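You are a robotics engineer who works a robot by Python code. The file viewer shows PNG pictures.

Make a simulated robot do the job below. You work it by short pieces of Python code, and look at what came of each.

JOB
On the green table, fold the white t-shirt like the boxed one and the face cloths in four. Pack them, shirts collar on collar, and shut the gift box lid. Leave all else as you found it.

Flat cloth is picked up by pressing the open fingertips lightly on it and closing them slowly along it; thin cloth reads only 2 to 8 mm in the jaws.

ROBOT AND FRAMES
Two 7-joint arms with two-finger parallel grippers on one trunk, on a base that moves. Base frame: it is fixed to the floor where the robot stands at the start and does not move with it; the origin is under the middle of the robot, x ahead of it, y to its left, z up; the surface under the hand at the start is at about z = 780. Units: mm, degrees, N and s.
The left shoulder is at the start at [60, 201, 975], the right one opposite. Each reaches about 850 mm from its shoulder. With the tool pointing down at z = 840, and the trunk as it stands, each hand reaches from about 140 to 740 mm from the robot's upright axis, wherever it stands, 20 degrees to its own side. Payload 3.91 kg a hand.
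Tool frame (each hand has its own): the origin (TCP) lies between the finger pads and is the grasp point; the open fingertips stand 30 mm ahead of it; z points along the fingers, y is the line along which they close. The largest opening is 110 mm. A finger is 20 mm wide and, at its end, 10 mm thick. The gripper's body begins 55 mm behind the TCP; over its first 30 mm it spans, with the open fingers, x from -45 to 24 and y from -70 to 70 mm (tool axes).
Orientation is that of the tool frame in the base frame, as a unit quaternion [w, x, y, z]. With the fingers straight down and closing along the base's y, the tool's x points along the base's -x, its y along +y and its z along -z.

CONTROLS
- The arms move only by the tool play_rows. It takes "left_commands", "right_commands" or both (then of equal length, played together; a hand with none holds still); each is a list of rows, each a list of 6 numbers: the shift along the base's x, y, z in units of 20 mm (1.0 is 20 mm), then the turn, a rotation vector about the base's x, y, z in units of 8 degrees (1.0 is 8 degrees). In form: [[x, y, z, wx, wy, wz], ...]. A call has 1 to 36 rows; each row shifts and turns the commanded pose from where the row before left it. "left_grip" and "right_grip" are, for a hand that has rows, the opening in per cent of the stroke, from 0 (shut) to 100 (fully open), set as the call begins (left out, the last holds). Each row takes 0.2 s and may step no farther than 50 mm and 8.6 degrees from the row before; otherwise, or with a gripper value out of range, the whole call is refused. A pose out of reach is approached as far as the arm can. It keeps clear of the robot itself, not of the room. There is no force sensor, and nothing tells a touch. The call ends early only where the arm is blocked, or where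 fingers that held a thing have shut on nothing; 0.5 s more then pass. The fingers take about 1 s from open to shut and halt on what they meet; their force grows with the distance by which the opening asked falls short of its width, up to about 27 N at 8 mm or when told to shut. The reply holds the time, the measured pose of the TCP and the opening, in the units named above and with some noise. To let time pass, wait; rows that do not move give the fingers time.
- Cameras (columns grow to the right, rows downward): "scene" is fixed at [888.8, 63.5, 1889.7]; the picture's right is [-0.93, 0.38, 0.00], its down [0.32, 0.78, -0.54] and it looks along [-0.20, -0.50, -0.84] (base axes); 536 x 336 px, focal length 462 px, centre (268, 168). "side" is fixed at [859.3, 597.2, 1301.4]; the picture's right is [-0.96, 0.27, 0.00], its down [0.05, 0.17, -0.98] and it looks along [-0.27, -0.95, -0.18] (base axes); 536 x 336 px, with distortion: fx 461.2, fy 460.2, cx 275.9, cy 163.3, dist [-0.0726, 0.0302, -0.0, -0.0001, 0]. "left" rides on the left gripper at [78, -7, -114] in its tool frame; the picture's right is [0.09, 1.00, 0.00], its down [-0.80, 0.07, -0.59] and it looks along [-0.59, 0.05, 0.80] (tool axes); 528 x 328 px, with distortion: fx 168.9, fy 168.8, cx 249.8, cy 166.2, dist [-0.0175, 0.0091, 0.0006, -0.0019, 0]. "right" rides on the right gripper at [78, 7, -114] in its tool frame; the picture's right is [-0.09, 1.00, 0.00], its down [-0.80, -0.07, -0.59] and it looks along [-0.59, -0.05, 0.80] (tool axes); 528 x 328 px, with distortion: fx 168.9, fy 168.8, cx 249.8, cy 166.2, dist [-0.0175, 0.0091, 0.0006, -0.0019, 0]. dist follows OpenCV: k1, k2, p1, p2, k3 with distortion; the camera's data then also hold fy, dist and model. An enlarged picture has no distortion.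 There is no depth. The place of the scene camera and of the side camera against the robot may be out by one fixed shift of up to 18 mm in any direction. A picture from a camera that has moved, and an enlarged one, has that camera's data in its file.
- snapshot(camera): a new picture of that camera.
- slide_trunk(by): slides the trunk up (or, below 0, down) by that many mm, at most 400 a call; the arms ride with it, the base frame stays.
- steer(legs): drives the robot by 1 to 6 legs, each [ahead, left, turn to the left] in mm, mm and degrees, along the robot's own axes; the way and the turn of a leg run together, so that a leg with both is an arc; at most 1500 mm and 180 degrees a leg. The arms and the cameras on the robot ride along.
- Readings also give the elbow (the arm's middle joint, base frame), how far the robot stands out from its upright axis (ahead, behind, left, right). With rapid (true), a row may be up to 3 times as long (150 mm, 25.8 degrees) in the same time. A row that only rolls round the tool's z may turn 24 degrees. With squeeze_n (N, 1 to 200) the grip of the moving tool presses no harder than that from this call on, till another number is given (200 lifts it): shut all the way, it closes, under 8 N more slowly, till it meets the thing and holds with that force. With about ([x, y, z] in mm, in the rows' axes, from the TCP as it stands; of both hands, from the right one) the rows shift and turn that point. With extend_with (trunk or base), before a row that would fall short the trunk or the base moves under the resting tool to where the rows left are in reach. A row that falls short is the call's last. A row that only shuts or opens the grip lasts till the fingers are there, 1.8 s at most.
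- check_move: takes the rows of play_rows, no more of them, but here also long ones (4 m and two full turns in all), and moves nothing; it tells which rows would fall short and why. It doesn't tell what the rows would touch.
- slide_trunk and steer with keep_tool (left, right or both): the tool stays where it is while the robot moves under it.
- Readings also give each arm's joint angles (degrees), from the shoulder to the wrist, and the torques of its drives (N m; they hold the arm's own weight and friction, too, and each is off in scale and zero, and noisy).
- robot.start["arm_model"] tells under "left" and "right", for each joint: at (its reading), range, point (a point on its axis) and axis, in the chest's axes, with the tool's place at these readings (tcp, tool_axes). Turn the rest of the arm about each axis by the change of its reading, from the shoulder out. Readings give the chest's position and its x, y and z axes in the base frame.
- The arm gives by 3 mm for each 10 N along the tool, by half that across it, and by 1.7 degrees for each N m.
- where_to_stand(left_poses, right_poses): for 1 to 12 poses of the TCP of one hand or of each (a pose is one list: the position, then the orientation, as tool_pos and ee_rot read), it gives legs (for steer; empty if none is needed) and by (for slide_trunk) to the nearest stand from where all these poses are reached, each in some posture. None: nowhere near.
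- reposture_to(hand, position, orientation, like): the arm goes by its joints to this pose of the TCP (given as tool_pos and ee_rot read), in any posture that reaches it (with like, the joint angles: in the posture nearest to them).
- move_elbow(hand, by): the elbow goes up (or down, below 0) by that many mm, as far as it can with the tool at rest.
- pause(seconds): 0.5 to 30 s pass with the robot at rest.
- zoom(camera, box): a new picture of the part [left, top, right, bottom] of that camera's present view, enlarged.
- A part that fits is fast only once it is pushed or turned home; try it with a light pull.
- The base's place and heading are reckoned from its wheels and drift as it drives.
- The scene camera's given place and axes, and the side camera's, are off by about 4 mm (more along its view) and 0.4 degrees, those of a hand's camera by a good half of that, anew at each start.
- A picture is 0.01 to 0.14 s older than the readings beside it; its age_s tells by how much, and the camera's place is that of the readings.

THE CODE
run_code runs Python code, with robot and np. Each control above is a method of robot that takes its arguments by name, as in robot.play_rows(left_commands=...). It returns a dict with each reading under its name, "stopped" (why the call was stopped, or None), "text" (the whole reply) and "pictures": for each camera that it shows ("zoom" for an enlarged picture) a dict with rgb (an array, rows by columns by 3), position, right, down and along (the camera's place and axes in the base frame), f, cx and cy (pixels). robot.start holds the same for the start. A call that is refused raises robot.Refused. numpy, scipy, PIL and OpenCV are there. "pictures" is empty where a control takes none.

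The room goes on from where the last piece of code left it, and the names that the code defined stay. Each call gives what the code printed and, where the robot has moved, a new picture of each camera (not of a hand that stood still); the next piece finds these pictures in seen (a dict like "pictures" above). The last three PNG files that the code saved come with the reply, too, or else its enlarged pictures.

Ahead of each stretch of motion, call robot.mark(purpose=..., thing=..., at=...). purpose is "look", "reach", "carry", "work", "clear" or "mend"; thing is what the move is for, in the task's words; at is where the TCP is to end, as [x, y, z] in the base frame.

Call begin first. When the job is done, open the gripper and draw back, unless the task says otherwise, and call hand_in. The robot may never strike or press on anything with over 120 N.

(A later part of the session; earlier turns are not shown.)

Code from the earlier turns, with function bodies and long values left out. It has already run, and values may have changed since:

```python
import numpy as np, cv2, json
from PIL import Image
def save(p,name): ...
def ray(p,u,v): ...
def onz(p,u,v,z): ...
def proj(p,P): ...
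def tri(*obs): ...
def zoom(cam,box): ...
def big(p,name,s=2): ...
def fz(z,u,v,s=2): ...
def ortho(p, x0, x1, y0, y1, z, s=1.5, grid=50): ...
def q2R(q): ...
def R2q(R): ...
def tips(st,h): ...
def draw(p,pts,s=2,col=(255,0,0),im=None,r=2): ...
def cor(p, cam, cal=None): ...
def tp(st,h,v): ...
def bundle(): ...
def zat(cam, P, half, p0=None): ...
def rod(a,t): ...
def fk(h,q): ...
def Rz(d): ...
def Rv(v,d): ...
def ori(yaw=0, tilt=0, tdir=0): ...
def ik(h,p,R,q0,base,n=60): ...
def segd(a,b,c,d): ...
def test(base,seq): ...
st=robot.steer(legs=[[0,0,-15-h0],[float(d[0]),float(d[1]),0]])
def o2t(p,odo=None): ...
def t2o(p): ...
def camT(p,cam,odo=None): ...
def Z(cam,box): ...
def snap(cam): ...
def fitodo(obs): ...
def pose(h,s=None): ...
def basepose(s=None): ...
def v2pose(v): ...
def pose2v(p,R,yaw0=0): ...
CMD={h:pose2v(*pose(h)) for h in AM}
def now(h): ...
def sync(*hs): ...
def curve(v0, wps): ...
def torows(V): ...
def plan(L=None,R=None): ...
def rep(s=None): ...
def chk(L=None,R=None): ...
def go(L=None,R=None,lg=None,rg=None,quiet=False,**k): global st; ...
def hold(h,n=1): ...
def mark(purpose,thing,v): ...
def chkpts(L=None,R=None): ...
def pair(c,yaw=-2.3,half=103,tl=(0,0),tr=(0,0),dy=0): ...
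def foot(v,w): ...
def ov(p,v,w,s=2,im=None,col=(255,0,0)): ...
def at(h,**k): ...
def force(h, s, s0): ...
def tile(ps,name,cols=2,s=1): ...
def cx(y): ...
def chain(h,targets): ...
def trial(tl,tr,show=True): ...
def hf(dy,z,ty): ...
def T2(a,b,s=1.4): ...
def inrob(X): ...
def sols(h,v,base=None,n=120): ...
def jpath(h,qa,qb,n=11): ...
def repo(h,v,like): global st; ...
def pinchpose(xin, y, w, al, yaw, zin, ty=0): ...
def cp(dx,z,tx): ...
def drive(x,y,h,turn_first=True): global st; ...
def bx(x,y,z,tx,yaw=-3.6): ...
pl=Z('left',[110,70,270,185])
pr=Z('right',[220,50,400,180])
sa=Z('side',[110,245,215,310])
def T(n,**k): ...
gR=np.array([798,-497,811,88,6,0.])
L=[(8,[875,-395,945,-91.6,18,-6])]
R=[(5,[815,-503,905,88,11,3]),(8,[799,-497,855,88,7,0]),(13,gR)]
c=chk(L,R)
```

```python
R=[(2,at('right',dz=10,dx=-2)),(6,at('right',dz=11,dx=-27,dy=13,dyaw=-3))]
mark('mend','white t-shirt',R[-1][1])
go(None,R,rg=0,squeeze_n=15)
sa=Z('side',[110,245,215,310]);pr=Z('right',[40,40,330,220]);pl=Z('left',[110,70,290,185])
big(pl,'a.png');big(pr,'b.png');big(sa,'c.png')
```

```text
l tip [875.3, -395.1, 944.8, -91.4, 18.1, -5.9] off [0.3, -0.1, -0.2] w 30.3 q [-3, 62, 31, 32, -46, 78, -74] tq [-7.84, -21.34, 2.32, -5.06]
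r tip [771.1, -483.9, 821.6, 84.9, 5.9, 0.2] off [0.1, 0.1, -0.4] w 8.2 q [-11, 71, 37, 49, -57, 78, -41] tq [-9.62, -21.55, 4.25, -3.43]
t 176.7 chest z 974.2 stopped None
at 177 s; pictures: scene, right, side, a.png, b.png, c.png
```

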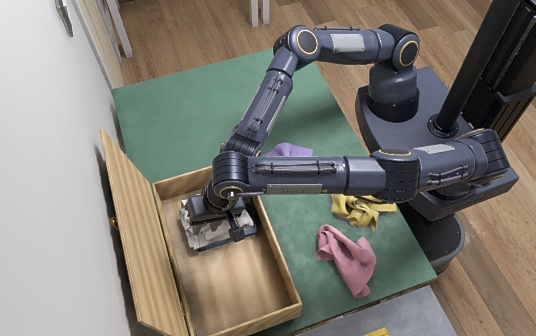

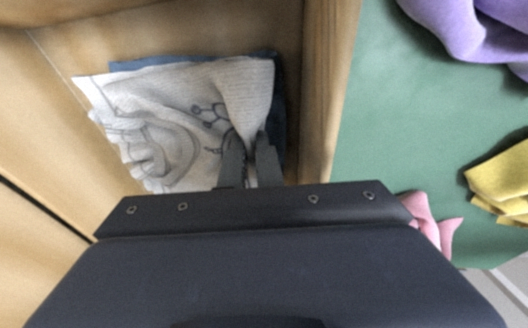

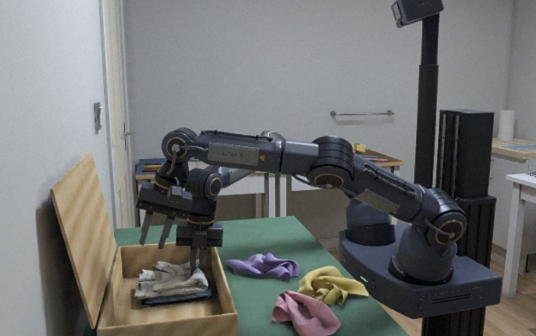

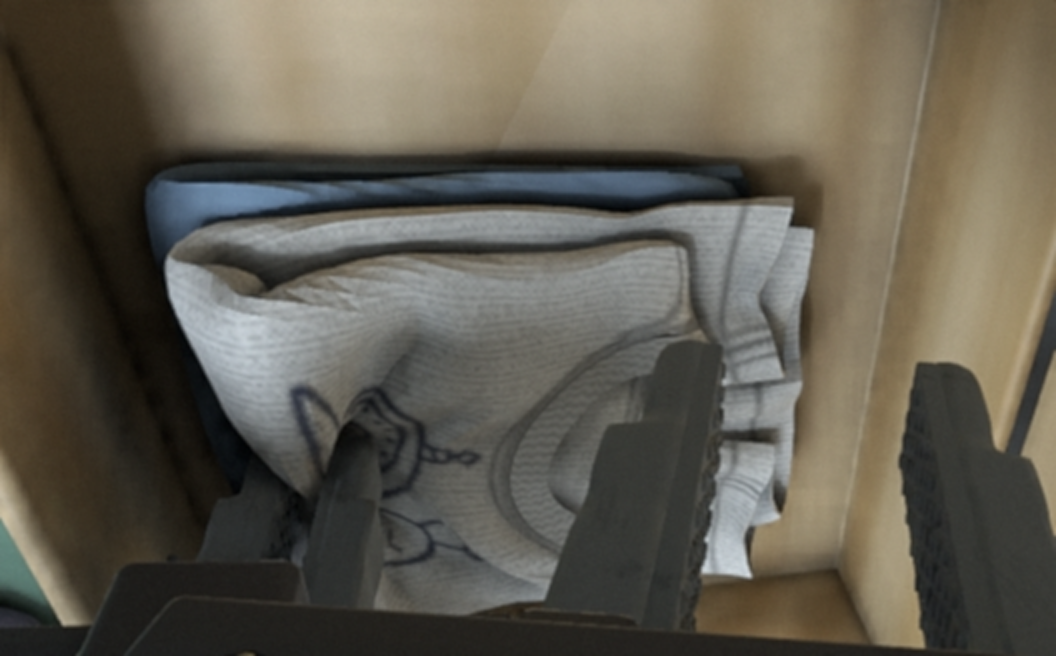

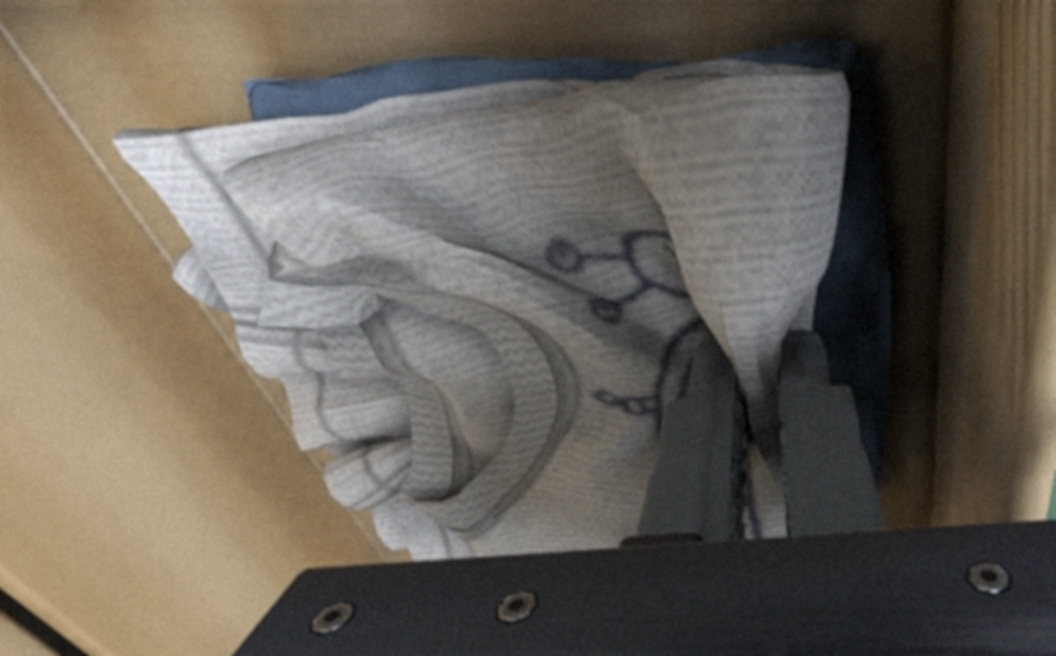

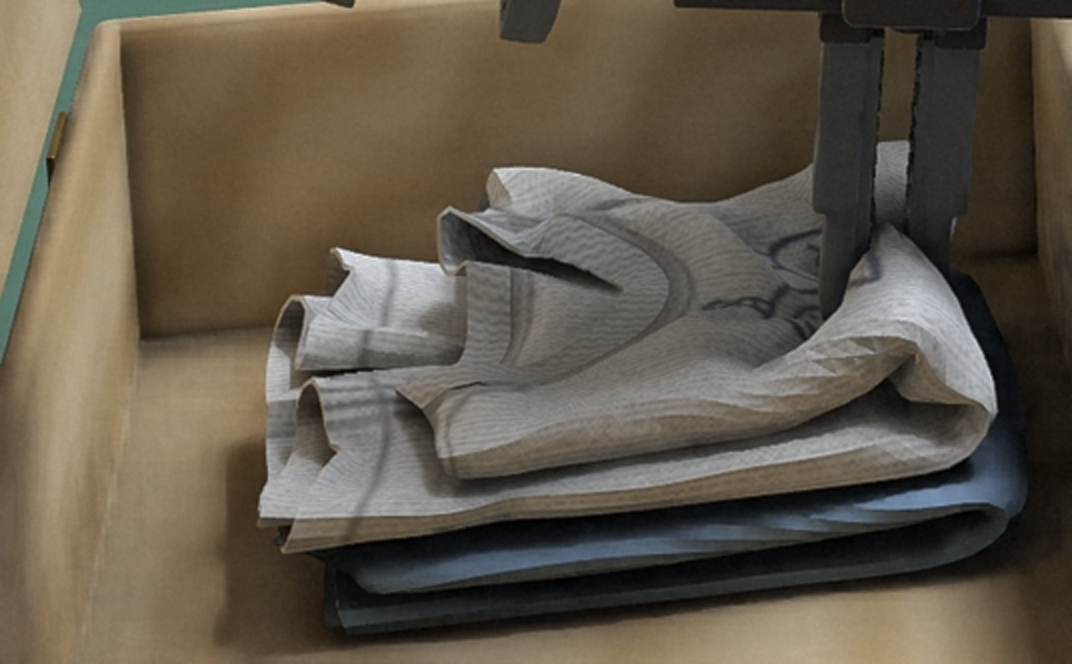

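```python
R=[(3,at('right',dx=5,dz=-2)),(6,at('right',dx=8,dz=45)),(12,[850,-538,915,87,12,7])]
c=chk(None,R)
if 'every row' in c['text']:
    mark('mend','white t-shirt',np.array(R[-1][1],float))
    go(None,R,rg=32)
    sa=Z('side',[120,245,225,310]);pr=Z('right',[170,40,380,180]);pl=Z('left',[110,70,290,185])
    big(pl,'a.png');big(pr,'b.png');big(sa,'c.png')
```

```text
right_commands 12 max step 21.9 2.2
every row is in reach
l tip [875.3, -395.2, 944.7, -91.4, 18.1, -5.9] off [0.3, -0.2, -0.3] w 30.3 q [-3, 62, 31, 32, -46, 78, -74] tq [-7.8, -21.4, 2.28, -5.2]
r tip [850.5, -538.0, 914.8, 87.0, 11.9, 7.3] off [0.5, -0.0, -0.2] w 32.3 q [-12, 71, 39, 24, -53, 84, -62] tq [-10.16, -23.16, 2.39, -3.31]
t 179.6 chest z 974.2 stopped None
at 180 s; pictures: scene, right, side, a.png, b.png, c.png
```

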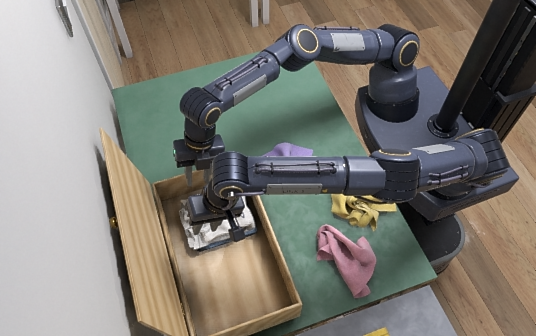

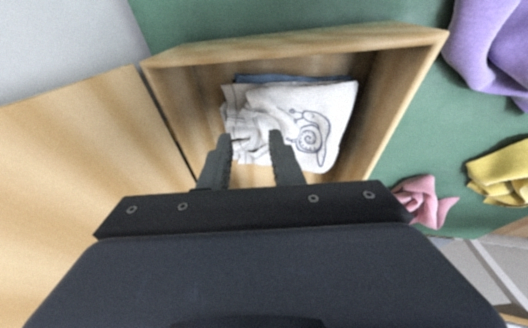

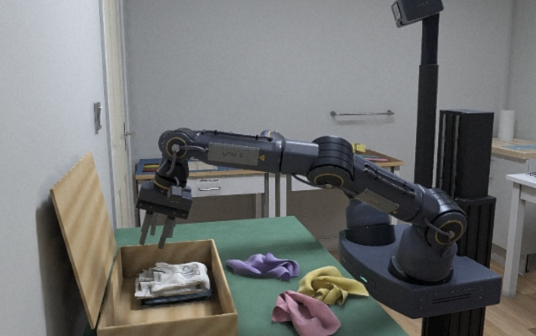

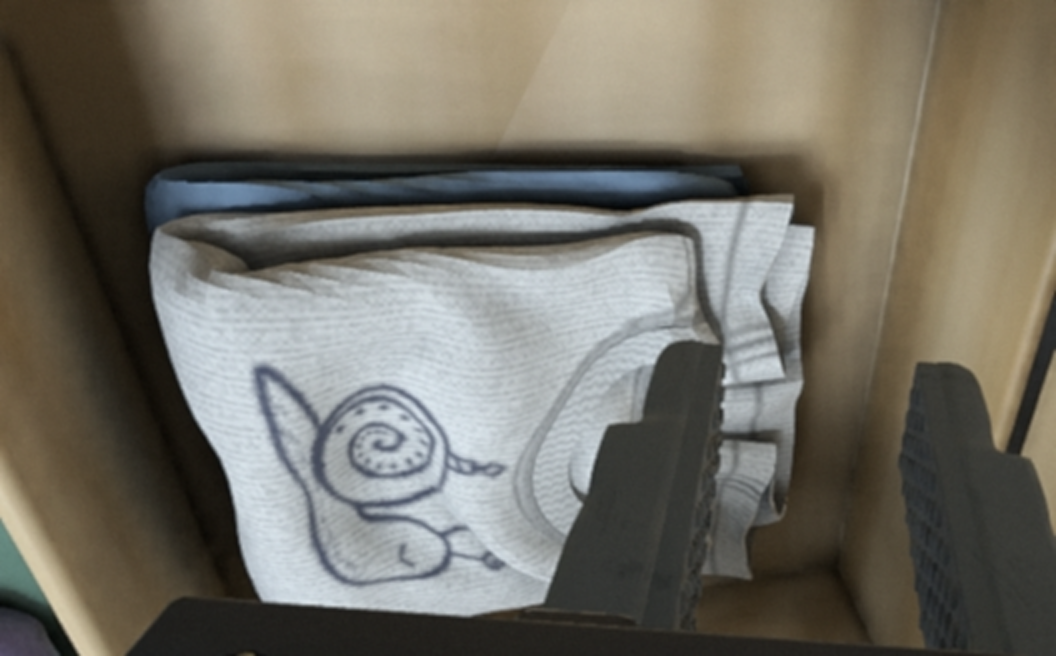

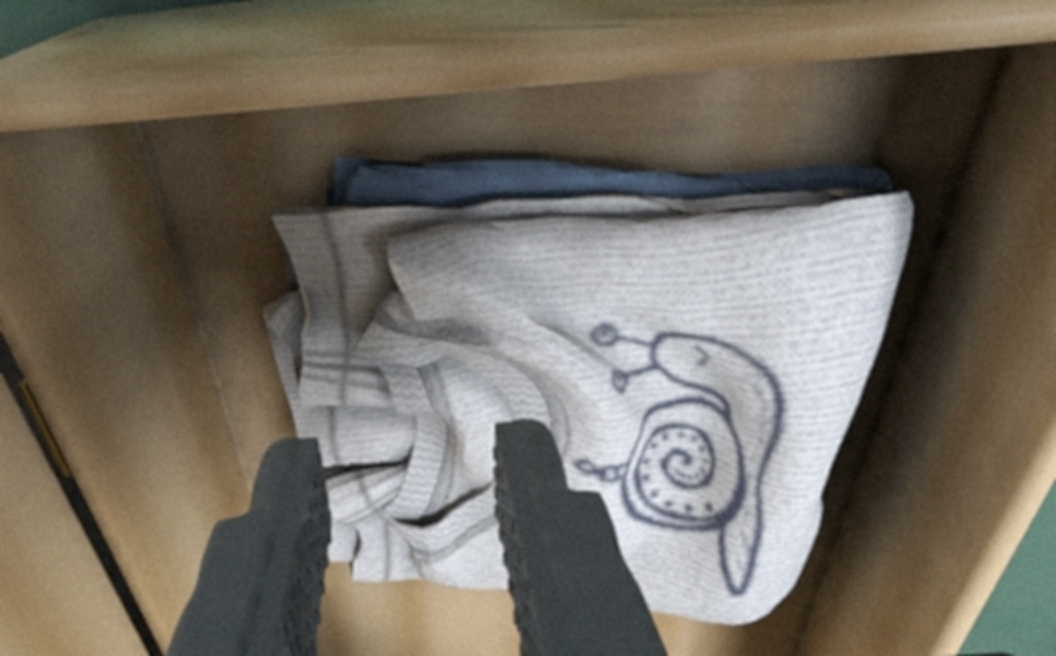

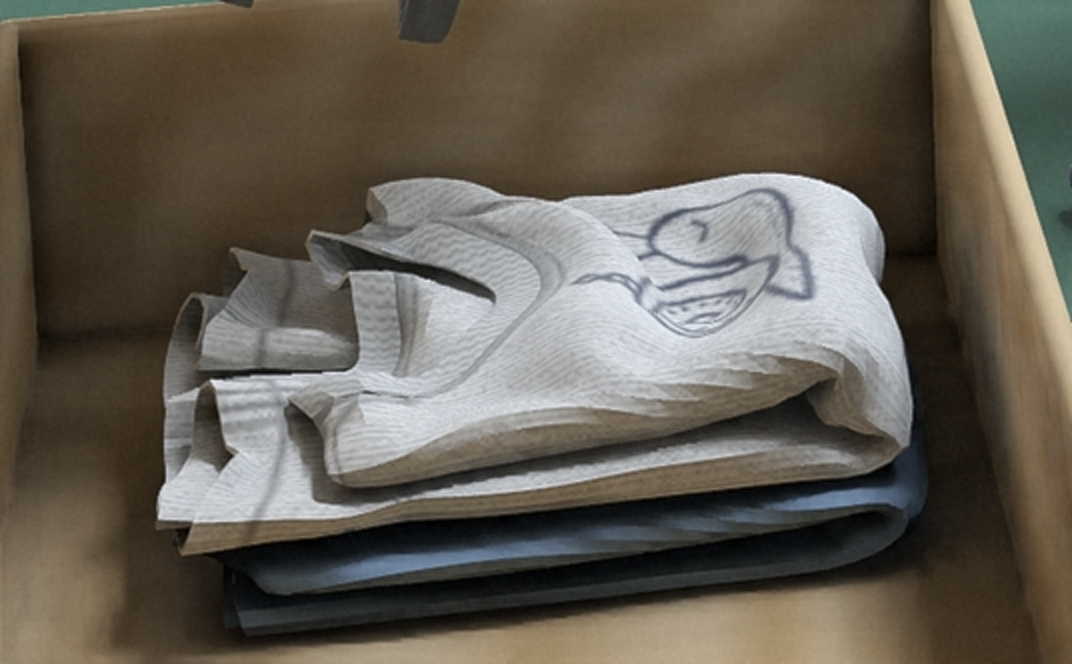

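```python
T('hem L front',pl=(793,196),sa=(182,555),pr=(354,580));T('hem R front',pr=(272,215),sa=(233,249))
T('collar L tip',sa=(289,399),pr=(391,521));T('collar R',sa=(309,233),pr=(353,350))
T('shoulder L',pl=(690,237),sa=(335,483));T('shoulder R',pr=(389,243),sa=(369,190))
T('fold L',pl=(155,232),sa=(905,447));T('fold R',pr=(908,193),sa=(880,232))
T('blue bottom L',pl=(740,167),sa=(243,635));T('blue fold L',pl=(150,182),sa=(912,505))
print('blue R shoulder',onz(*fz(pr,345,170),797).round())
T('neck',pl=(495,468),pr=(583,464),sa=(575,283))
Image.fromarray(np.hstack([ortho(pl,720,960,-590,-390,822,s=3),ortho(pr,720,960,-590,-390,826,s=3)])).save('a.png')
```

```text
hem L front [913.0, -413.0, 811.0] [2.9, 2.9, 2.3]
hem R front [904.0, -558.0, 820.0] [0.2, 0.2]
collar L tip [889.0, -452.0, 824.0] [1.9, 1.9]
collar R [884.0, -525.0, 835.0] [0.4, 0.4]
shoulder L [881.0, -424.0, 816.0] [0.4, 0.4]
shoulder R [869.0, -553.0, 834.0] [0.4, 0.4]
fold L [750.0, -417.0, 810.0] [0.4, 0.4]
fold R [740.0, -545.0, 810.0] [0.6, 0.6]
blue bottom L [903.0, -417.0, 785.0] [0.5, 0.5]
blue fold L [750.0, -409.0, 799.0] [0.3, 0.3]
blue R shoulder [ 888. -561.  797.]
neck [820.0, -483.0, 833.0] [1.1, 1.2, 2.1]
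at 180 s; pictures: a.png
```

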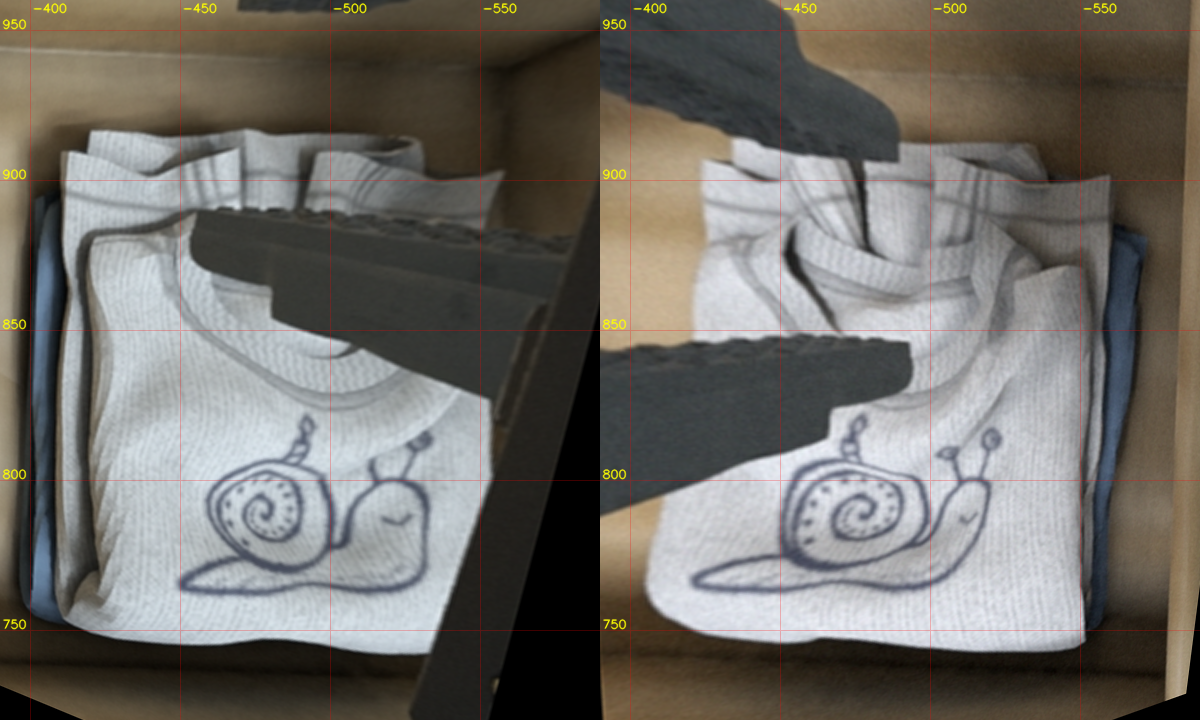

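```python
gL=np.array([870,-437,810,-91.6,10,-2.]);gR=np.array([859,-541,816,87,11,7.])
L=[(6,[872,-432,860,-91.6,13,-2]),(11,gL)];R=[(6,[858,-541,860,87,12,7]),(11,gR)]
c=chk(L,R)
if 'every row' in c['text']:
    mark('mend','white t-shirt',gL)
    go(L,R,lg=37,rg=37)
    a=Z('side',[120,245,225,310]);b=Z('left',[150,80,340,198]);b2=Z('right',[160,80,350,198])
    tile([a,Z('scene',[165,190,245,260]),b,b2],'a.png',s=1.4)
```

```text
left_commands 11 max step 18.4 1.3
right_commands 11 max step 10.8 0.3
every row is in reach
l tip [870.3, -436.5, 818.5, -91.3, 10.2, -2.0] off [0.3, 0.5, 8.5] w 36.7 q [-6, 76, 27, 25, -47, 77, -72] tq [-5.25, -11.29, 0.33, -0.93]
r tip [858.4, -541.1, 819.1, 86.9, 11.1, 7.2] off [-0.6, -0.1, 3.1] w 36.7 q [-6, 77, 40, 30, -56, 75, -60] tq [-7.95, -17.69, 1.68, -2.34]
t 182.3 chest z 974.9 stopped None
at 182 s; pictures: scene, right, left, side, a.png
```

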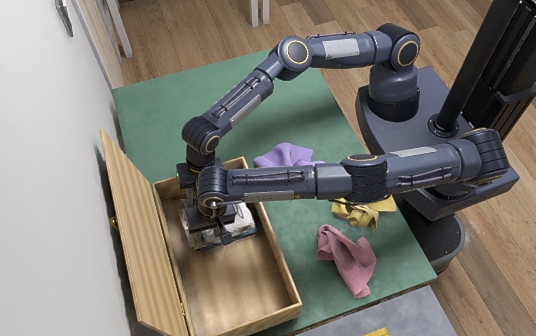

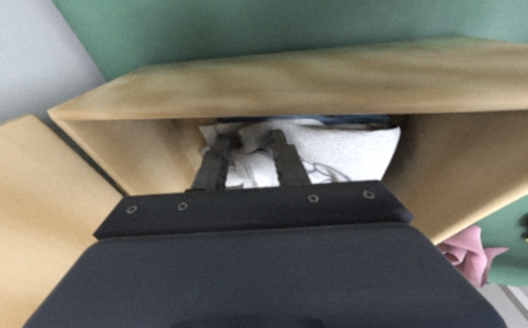

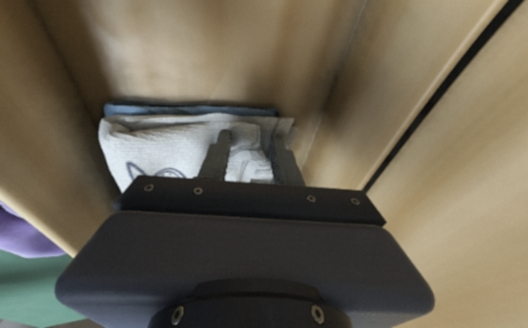

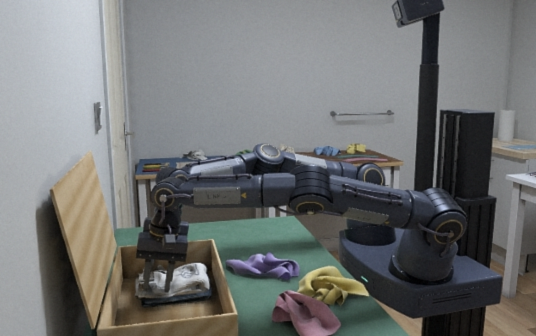

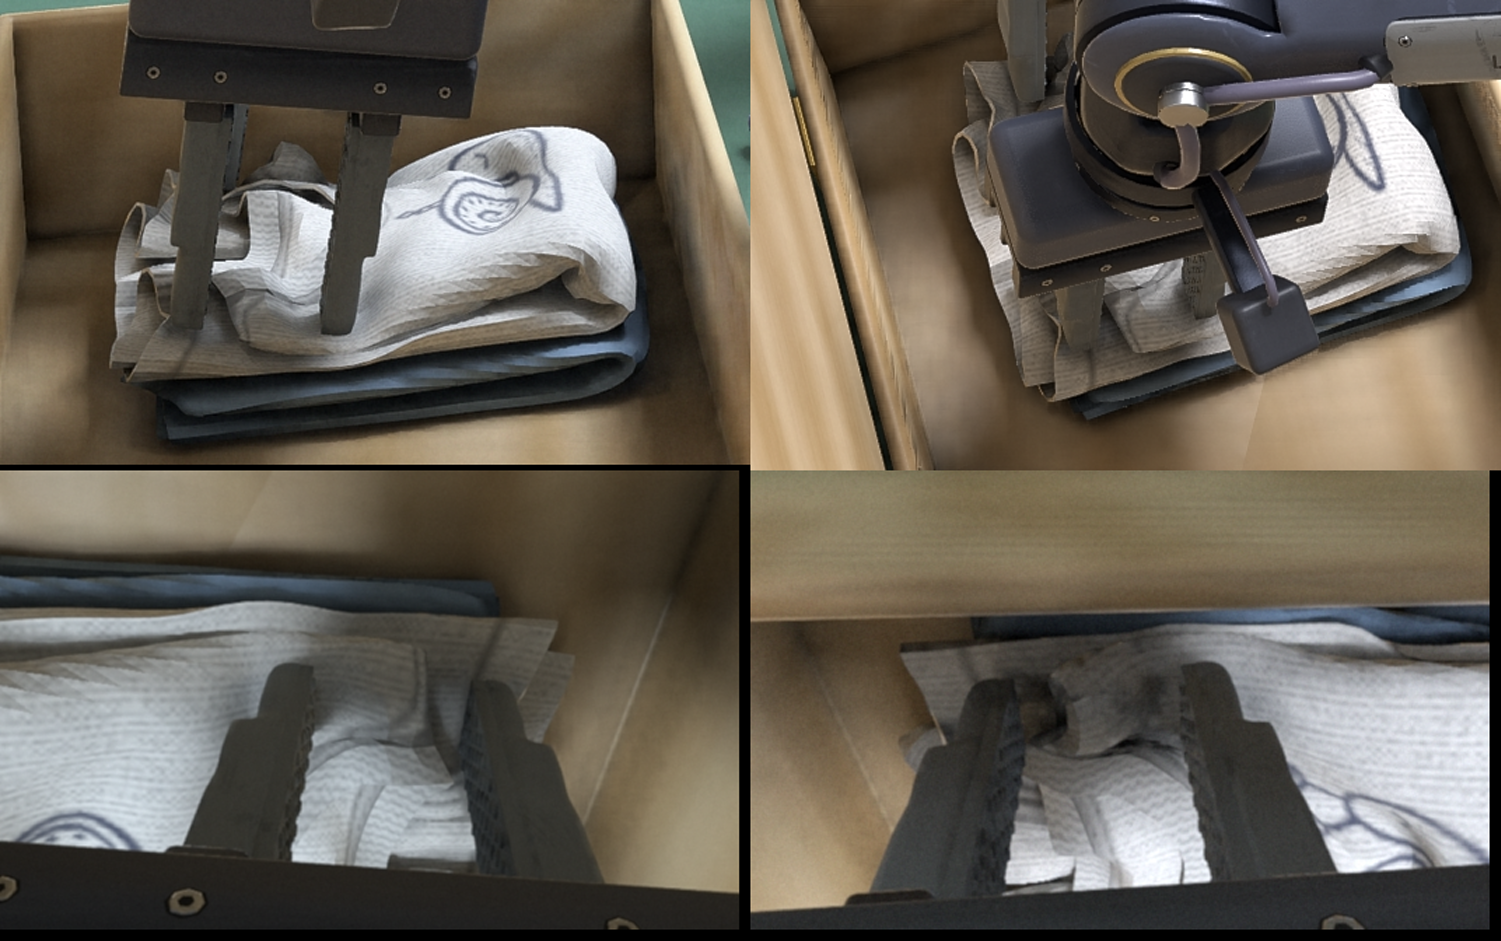

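```python
go([(1,at('left',z=818.5))],[(1,at('right',z=819))],quiet=True)
go([(2,at('left')),(7,at('left',dz=-1.5,dx=-3))],[(2,at('right')),(7,at('right',dz=-1.5,dx=-3))],lg=0,rg=0,squeeze_n=7.8)
tile([Z('side',[120,245,225,310]),Z('scene',[165,190,245,260]),Z('left',[150,80,340,198]),Z('right',[160,80,350,198])],'a.png',s=1.4)
```

```text
l tip [867.3, -437.6, 818.2, -91.6, 10.0, -2.0] off [0.3, -0.6, 1.2] w 3.1 q [-6, 75, 27, 28, -47, 76, -71] tq [-7.24, -21.2, 1.43, -3.72]
r tip [856.8, -541.0, 818.9, 86.9, 11.2, 7.1] off [0.8, 0.0, 1.4] w 6.5 q [-6, 77, 39, 31, -56, 75, -59] tq [-9.32, -20.9, 2.97, -2.33]
t 186.8 chest z 974.6 stopped None
at 187 s; pictures: scene, right, left, side, a.png
```

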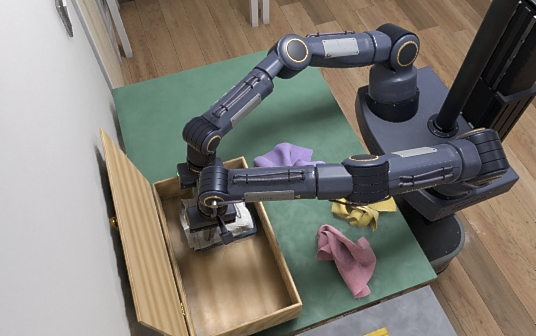

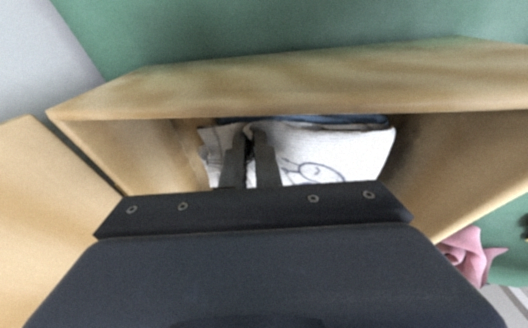

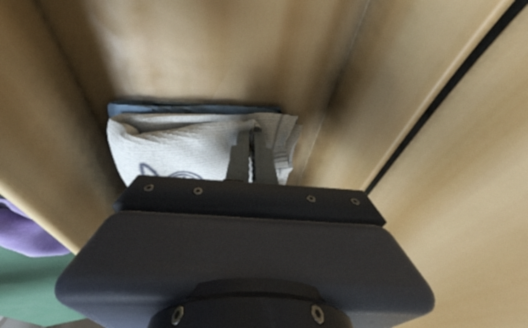

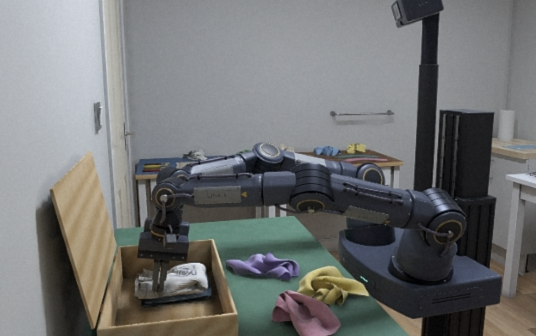

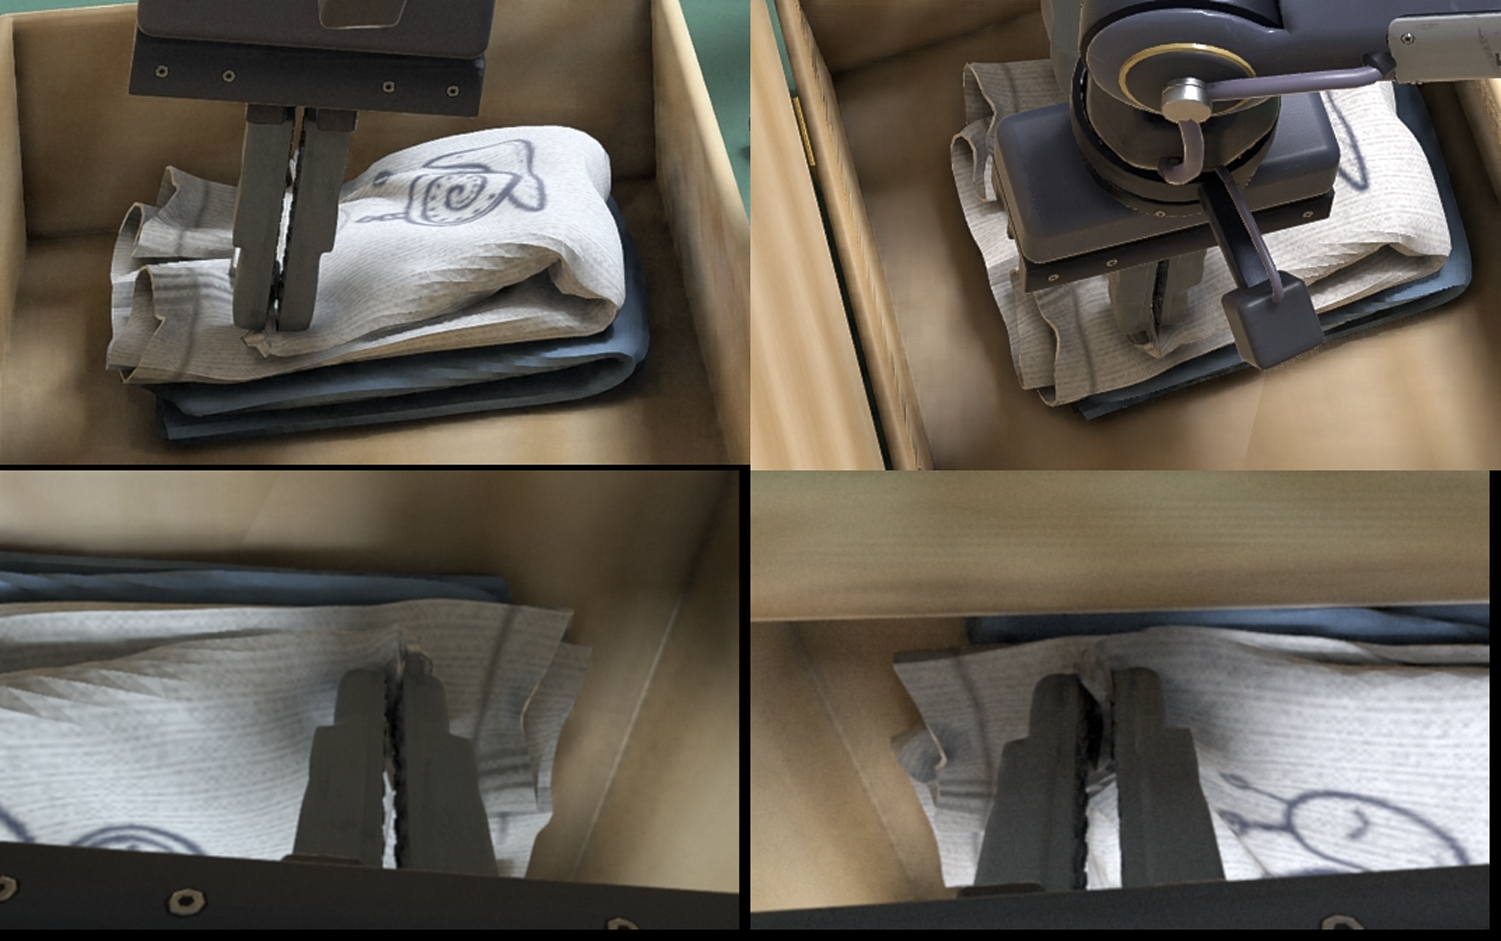

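```python
rep()
L=[(2,at('left',dz=12,dx=2)),(6,at('left',dz=17,dx=20,dy=3,tx=13))];R=[(2,at('right',dz=12,dx=2)),(6,at('right',dz=17,dx=23,dy=-6,tx=14))]
c=chk(L,R)
if 'every row' in c['text']:
    mark('mend','white t-shirt',L[-1][1])
    go(L,R,lg=0,rg=0,squeeze_n=200)
    tile([Z('side',[120,245,225,310]),Z('scene',[165,190,255,260]),Z('left',[90,80,320,210]),Z('right',[180,80,420,210])],'a.png',s=1.4)
```

```text
l tip [867.3, -437.6, 818.2, -91.6, 10.0, -2.0] off [0.3, -0.6, 1.2] w 3.1 q [-6, 75, 27, 28, -47, 76, -71] tq [-7.24, -21.2, 1.43, -3.72]
r tip [856.8, -541.0, 818.9, 86.9, 11.2, 7.1] off [0.8, 0.0, 1.4] w 6.5 q [-6, 77, 39, 31, -56, 75, -59] tq [-9.32, -20.9, 2.97, -2.33]
t 186.8 chest z 974.6 stopped None
left_commands 6 max step 6.2 1.0
right_commands 6 max step 6.6 1.0
every row is in reach
l tip [886.1, -434.0, 834.4, -91.7, 13.0, -1.7] off [-0.9, 0.0, 0.4] w 3.1 q [-8, 76, 26, 21, -47, 77, -74] tq [-7.64, -23.11, 1.14, -4.85]
r tip [879.1, -547.4, 834.5, 86.7, 14.0, 7.0] off [0.1, -0.4, 0.0] w 5.8 q [-8, 78, 39, 23, -56, 76, -64] tq [-9.87, -23.98, 2.55, -3.39]
t 189.1 chest z 974.6 stopped None
at 189 s; pictures: scene, right, left, side, a.png
```

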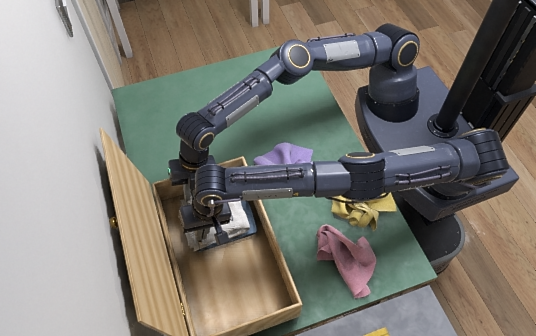

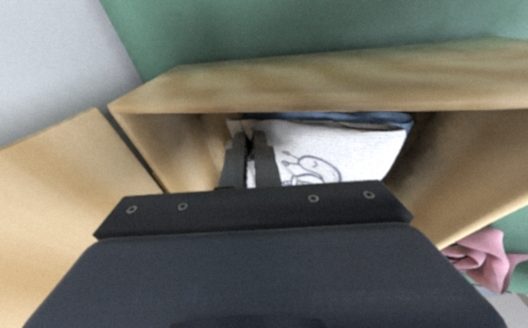

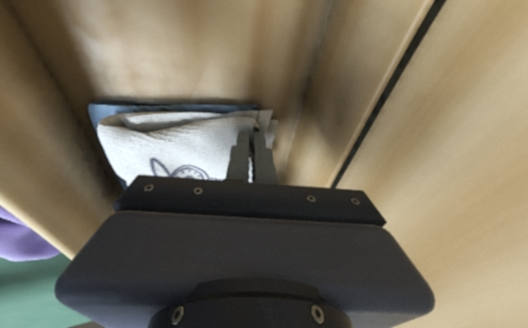

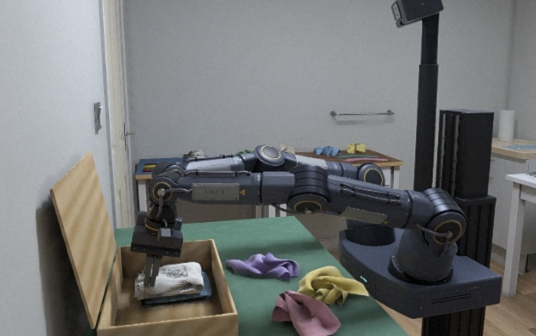

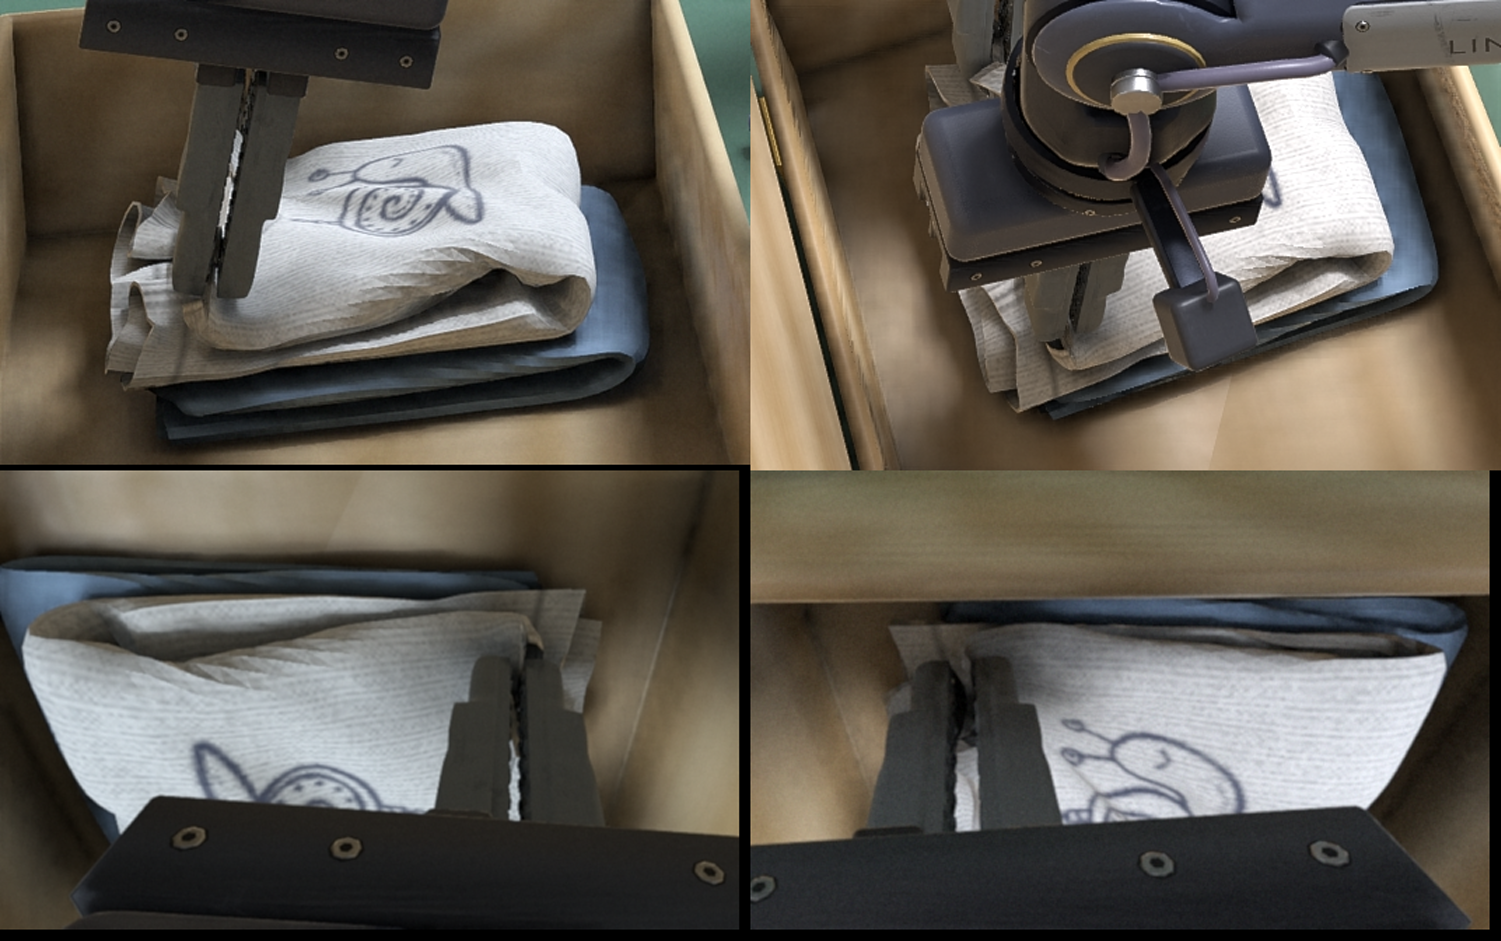

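```python
rep()
sa=Z('side',[110,245,225,310]); big(sa,'a.png')
pl=snap('left'); pr=snap('right'); big(pl,'l.png'); big(pr,'r.png')
```

```text
l tip [886.1, -434.0, 834.4, -91.7, 13.0, -1.7] off [-0.9, 0.0, 0.4] w 3.1 q [-8, 76, 26, 21, -47, 77, -74] tq [-7.64, -23.11, 1.14, -4.85]
r tip [879.1, -547.4, 834.5, 86.7, 14.0, 7.0] off [0.1, -0.4, 0.0] w 5.8 q [-8, 78, 39, 23, -56, 76, -64] tq [-9.87, -23.98, 2.55, -3.39]
t 189.1 chest z 974.6 stopped None
at 189 s; pictures: a.png, l.png, r.png
```

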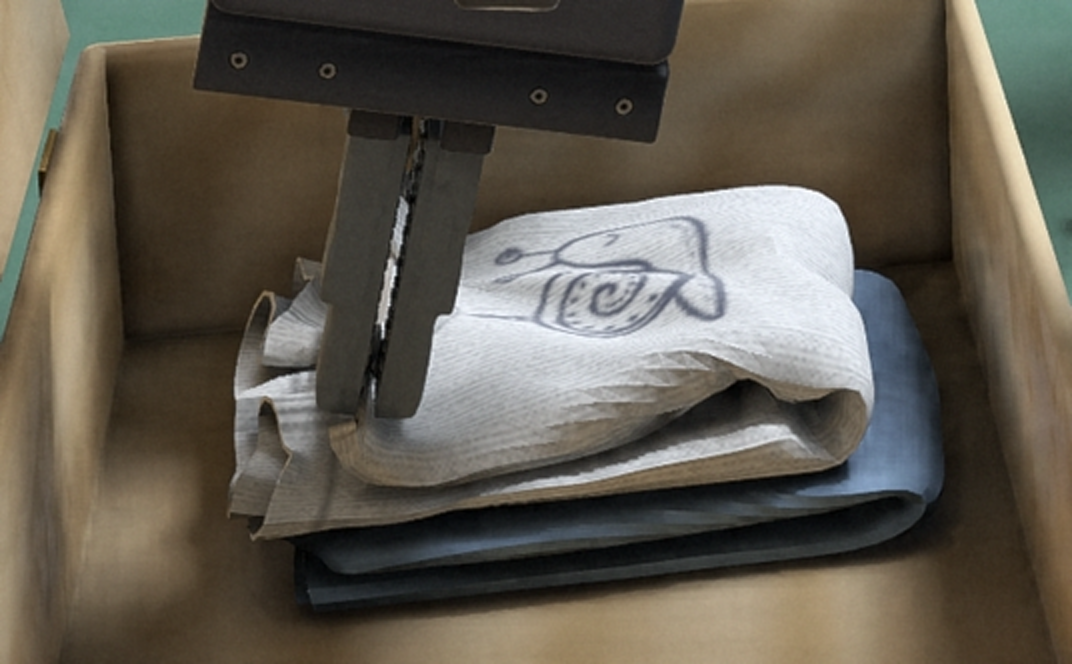

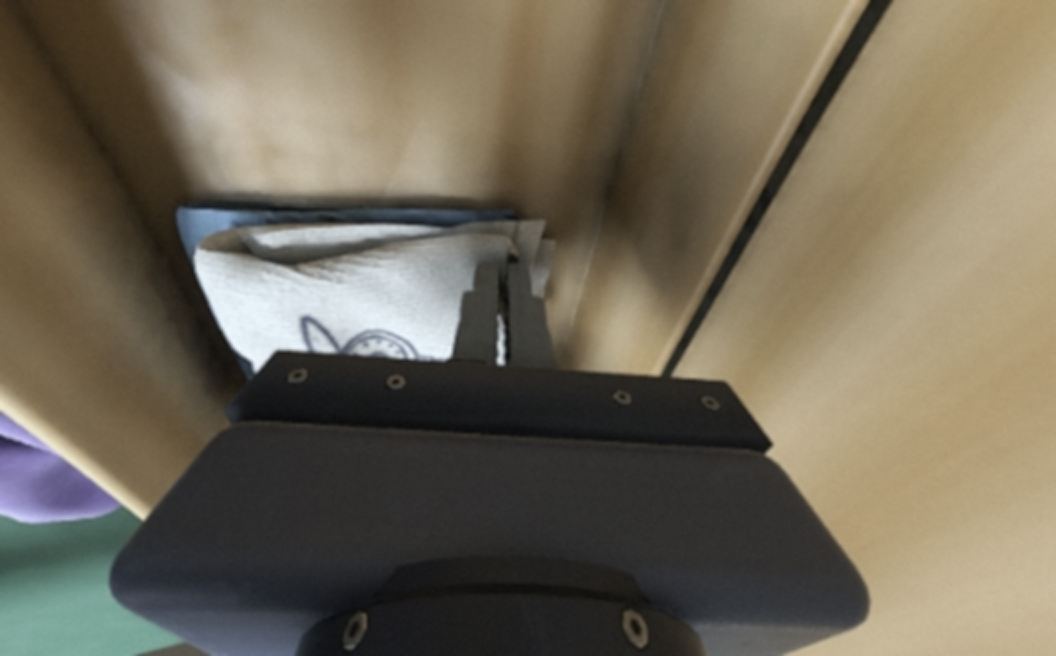

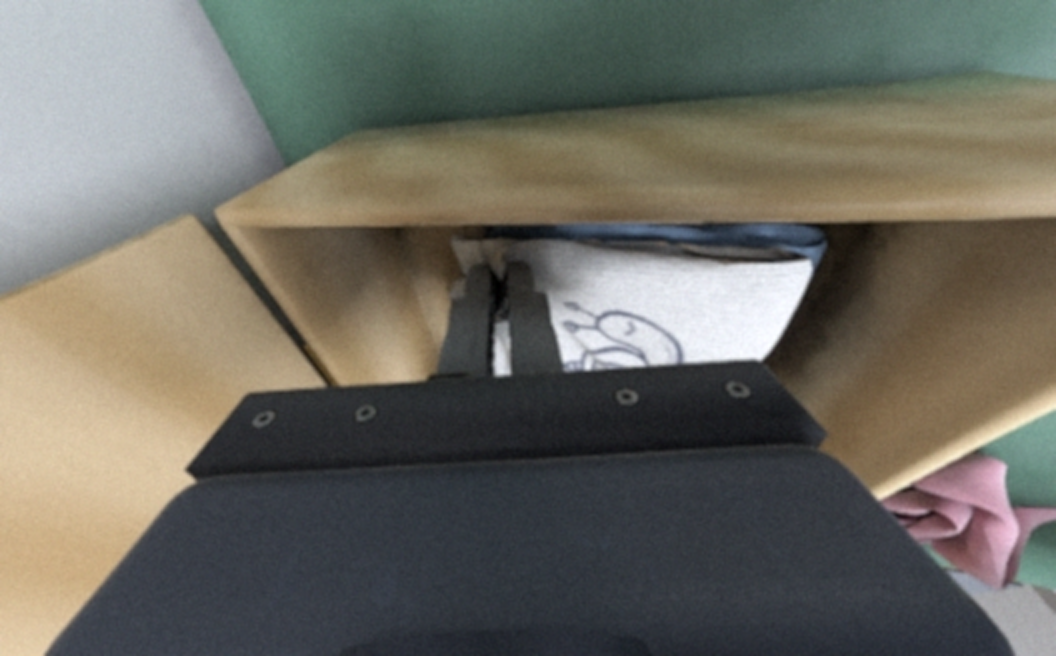

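```python
print(CMD)
L=[(2,at('left',z=826,dx=-1))]; R=[(2,at('right',z=826,dx=-1))]
c=chk(L,R)
l1=at('left',z=827,dx=-1); r1=at('right',z=827,dx=-1)
L=[(2,l1),(5,l1),(8,at('left',x=905,z=832,tx=18)),(11,at('left',x=900,z=880,tx=20)),(15,at('left',x=840,z=950,y=-400,tx=16))]
R=[(2,r1),(5,r1),(8,at('right',x=898,z=832,tx=19)),(11,at('right',x=893,z=880,tx=21)),(15,at('right',x=830,z=950,y=-590,tx=16))]
c=chk(L,R)
```

```text
{'left': array([ 887. , -434. ,  834. ,  -91.6,   13. ,   -2. ]), 'right': array([ 879. , -547. ,  834.5,   87. ,   14. ,    7. ])}
left_commands 2 max step 4.2 0.0
right_commands 2 max step 4.5 0.0
every row is in reach
left_commands 15 max step 30.4 2.2
right_commands 15 max step 32.1 2.2
every row is in reach
at 189 s; pictures: scene, side
```

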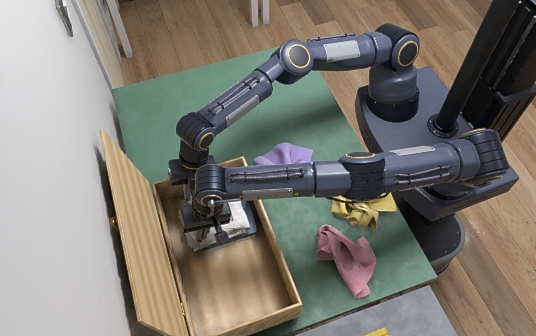

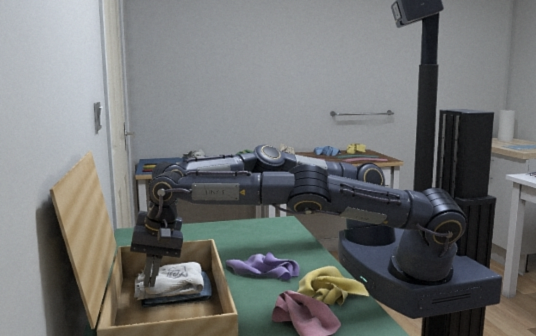

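```python
l1=at('left',z=827,dx=-1); r1=at('right',z=827,dx=-1)
mark('clear','white t-shirt',r1)
go([(2,l1),(4,l1)],[(2,r1),(4,r1)],lg=30,rg=30)
sa=Z('side',[110,245,225,310]); big(sa,'a.png')
pl=snap('left'); pr=snap('right'); big(pl,'l.png'); big(pr,'r.png')
```

```text
l tip [885.5, -433.7, 827.5, -91.7, 13.0, -1.7] off [-0.5, 0.3, 0.5] w 29.9 q [-7, 76, 26, 22, -47, 76, -73] tq [-8.46, -23.27, 1.54, -4.98]
r tip [878.1, -547.3, 826.7, 86.7, 13.8, 6.8] off [0.1, -0.3, -0.3] w 29.9 q [-8, 78, 39, 25, -56, 75, -63] tq [-10.09, -24.3, 2.7, -3.65]
t 190.0 chest z 974.6 stopped None
at 190 s; pictures: scene, right, left, side, a.png, l.png, r.png
```

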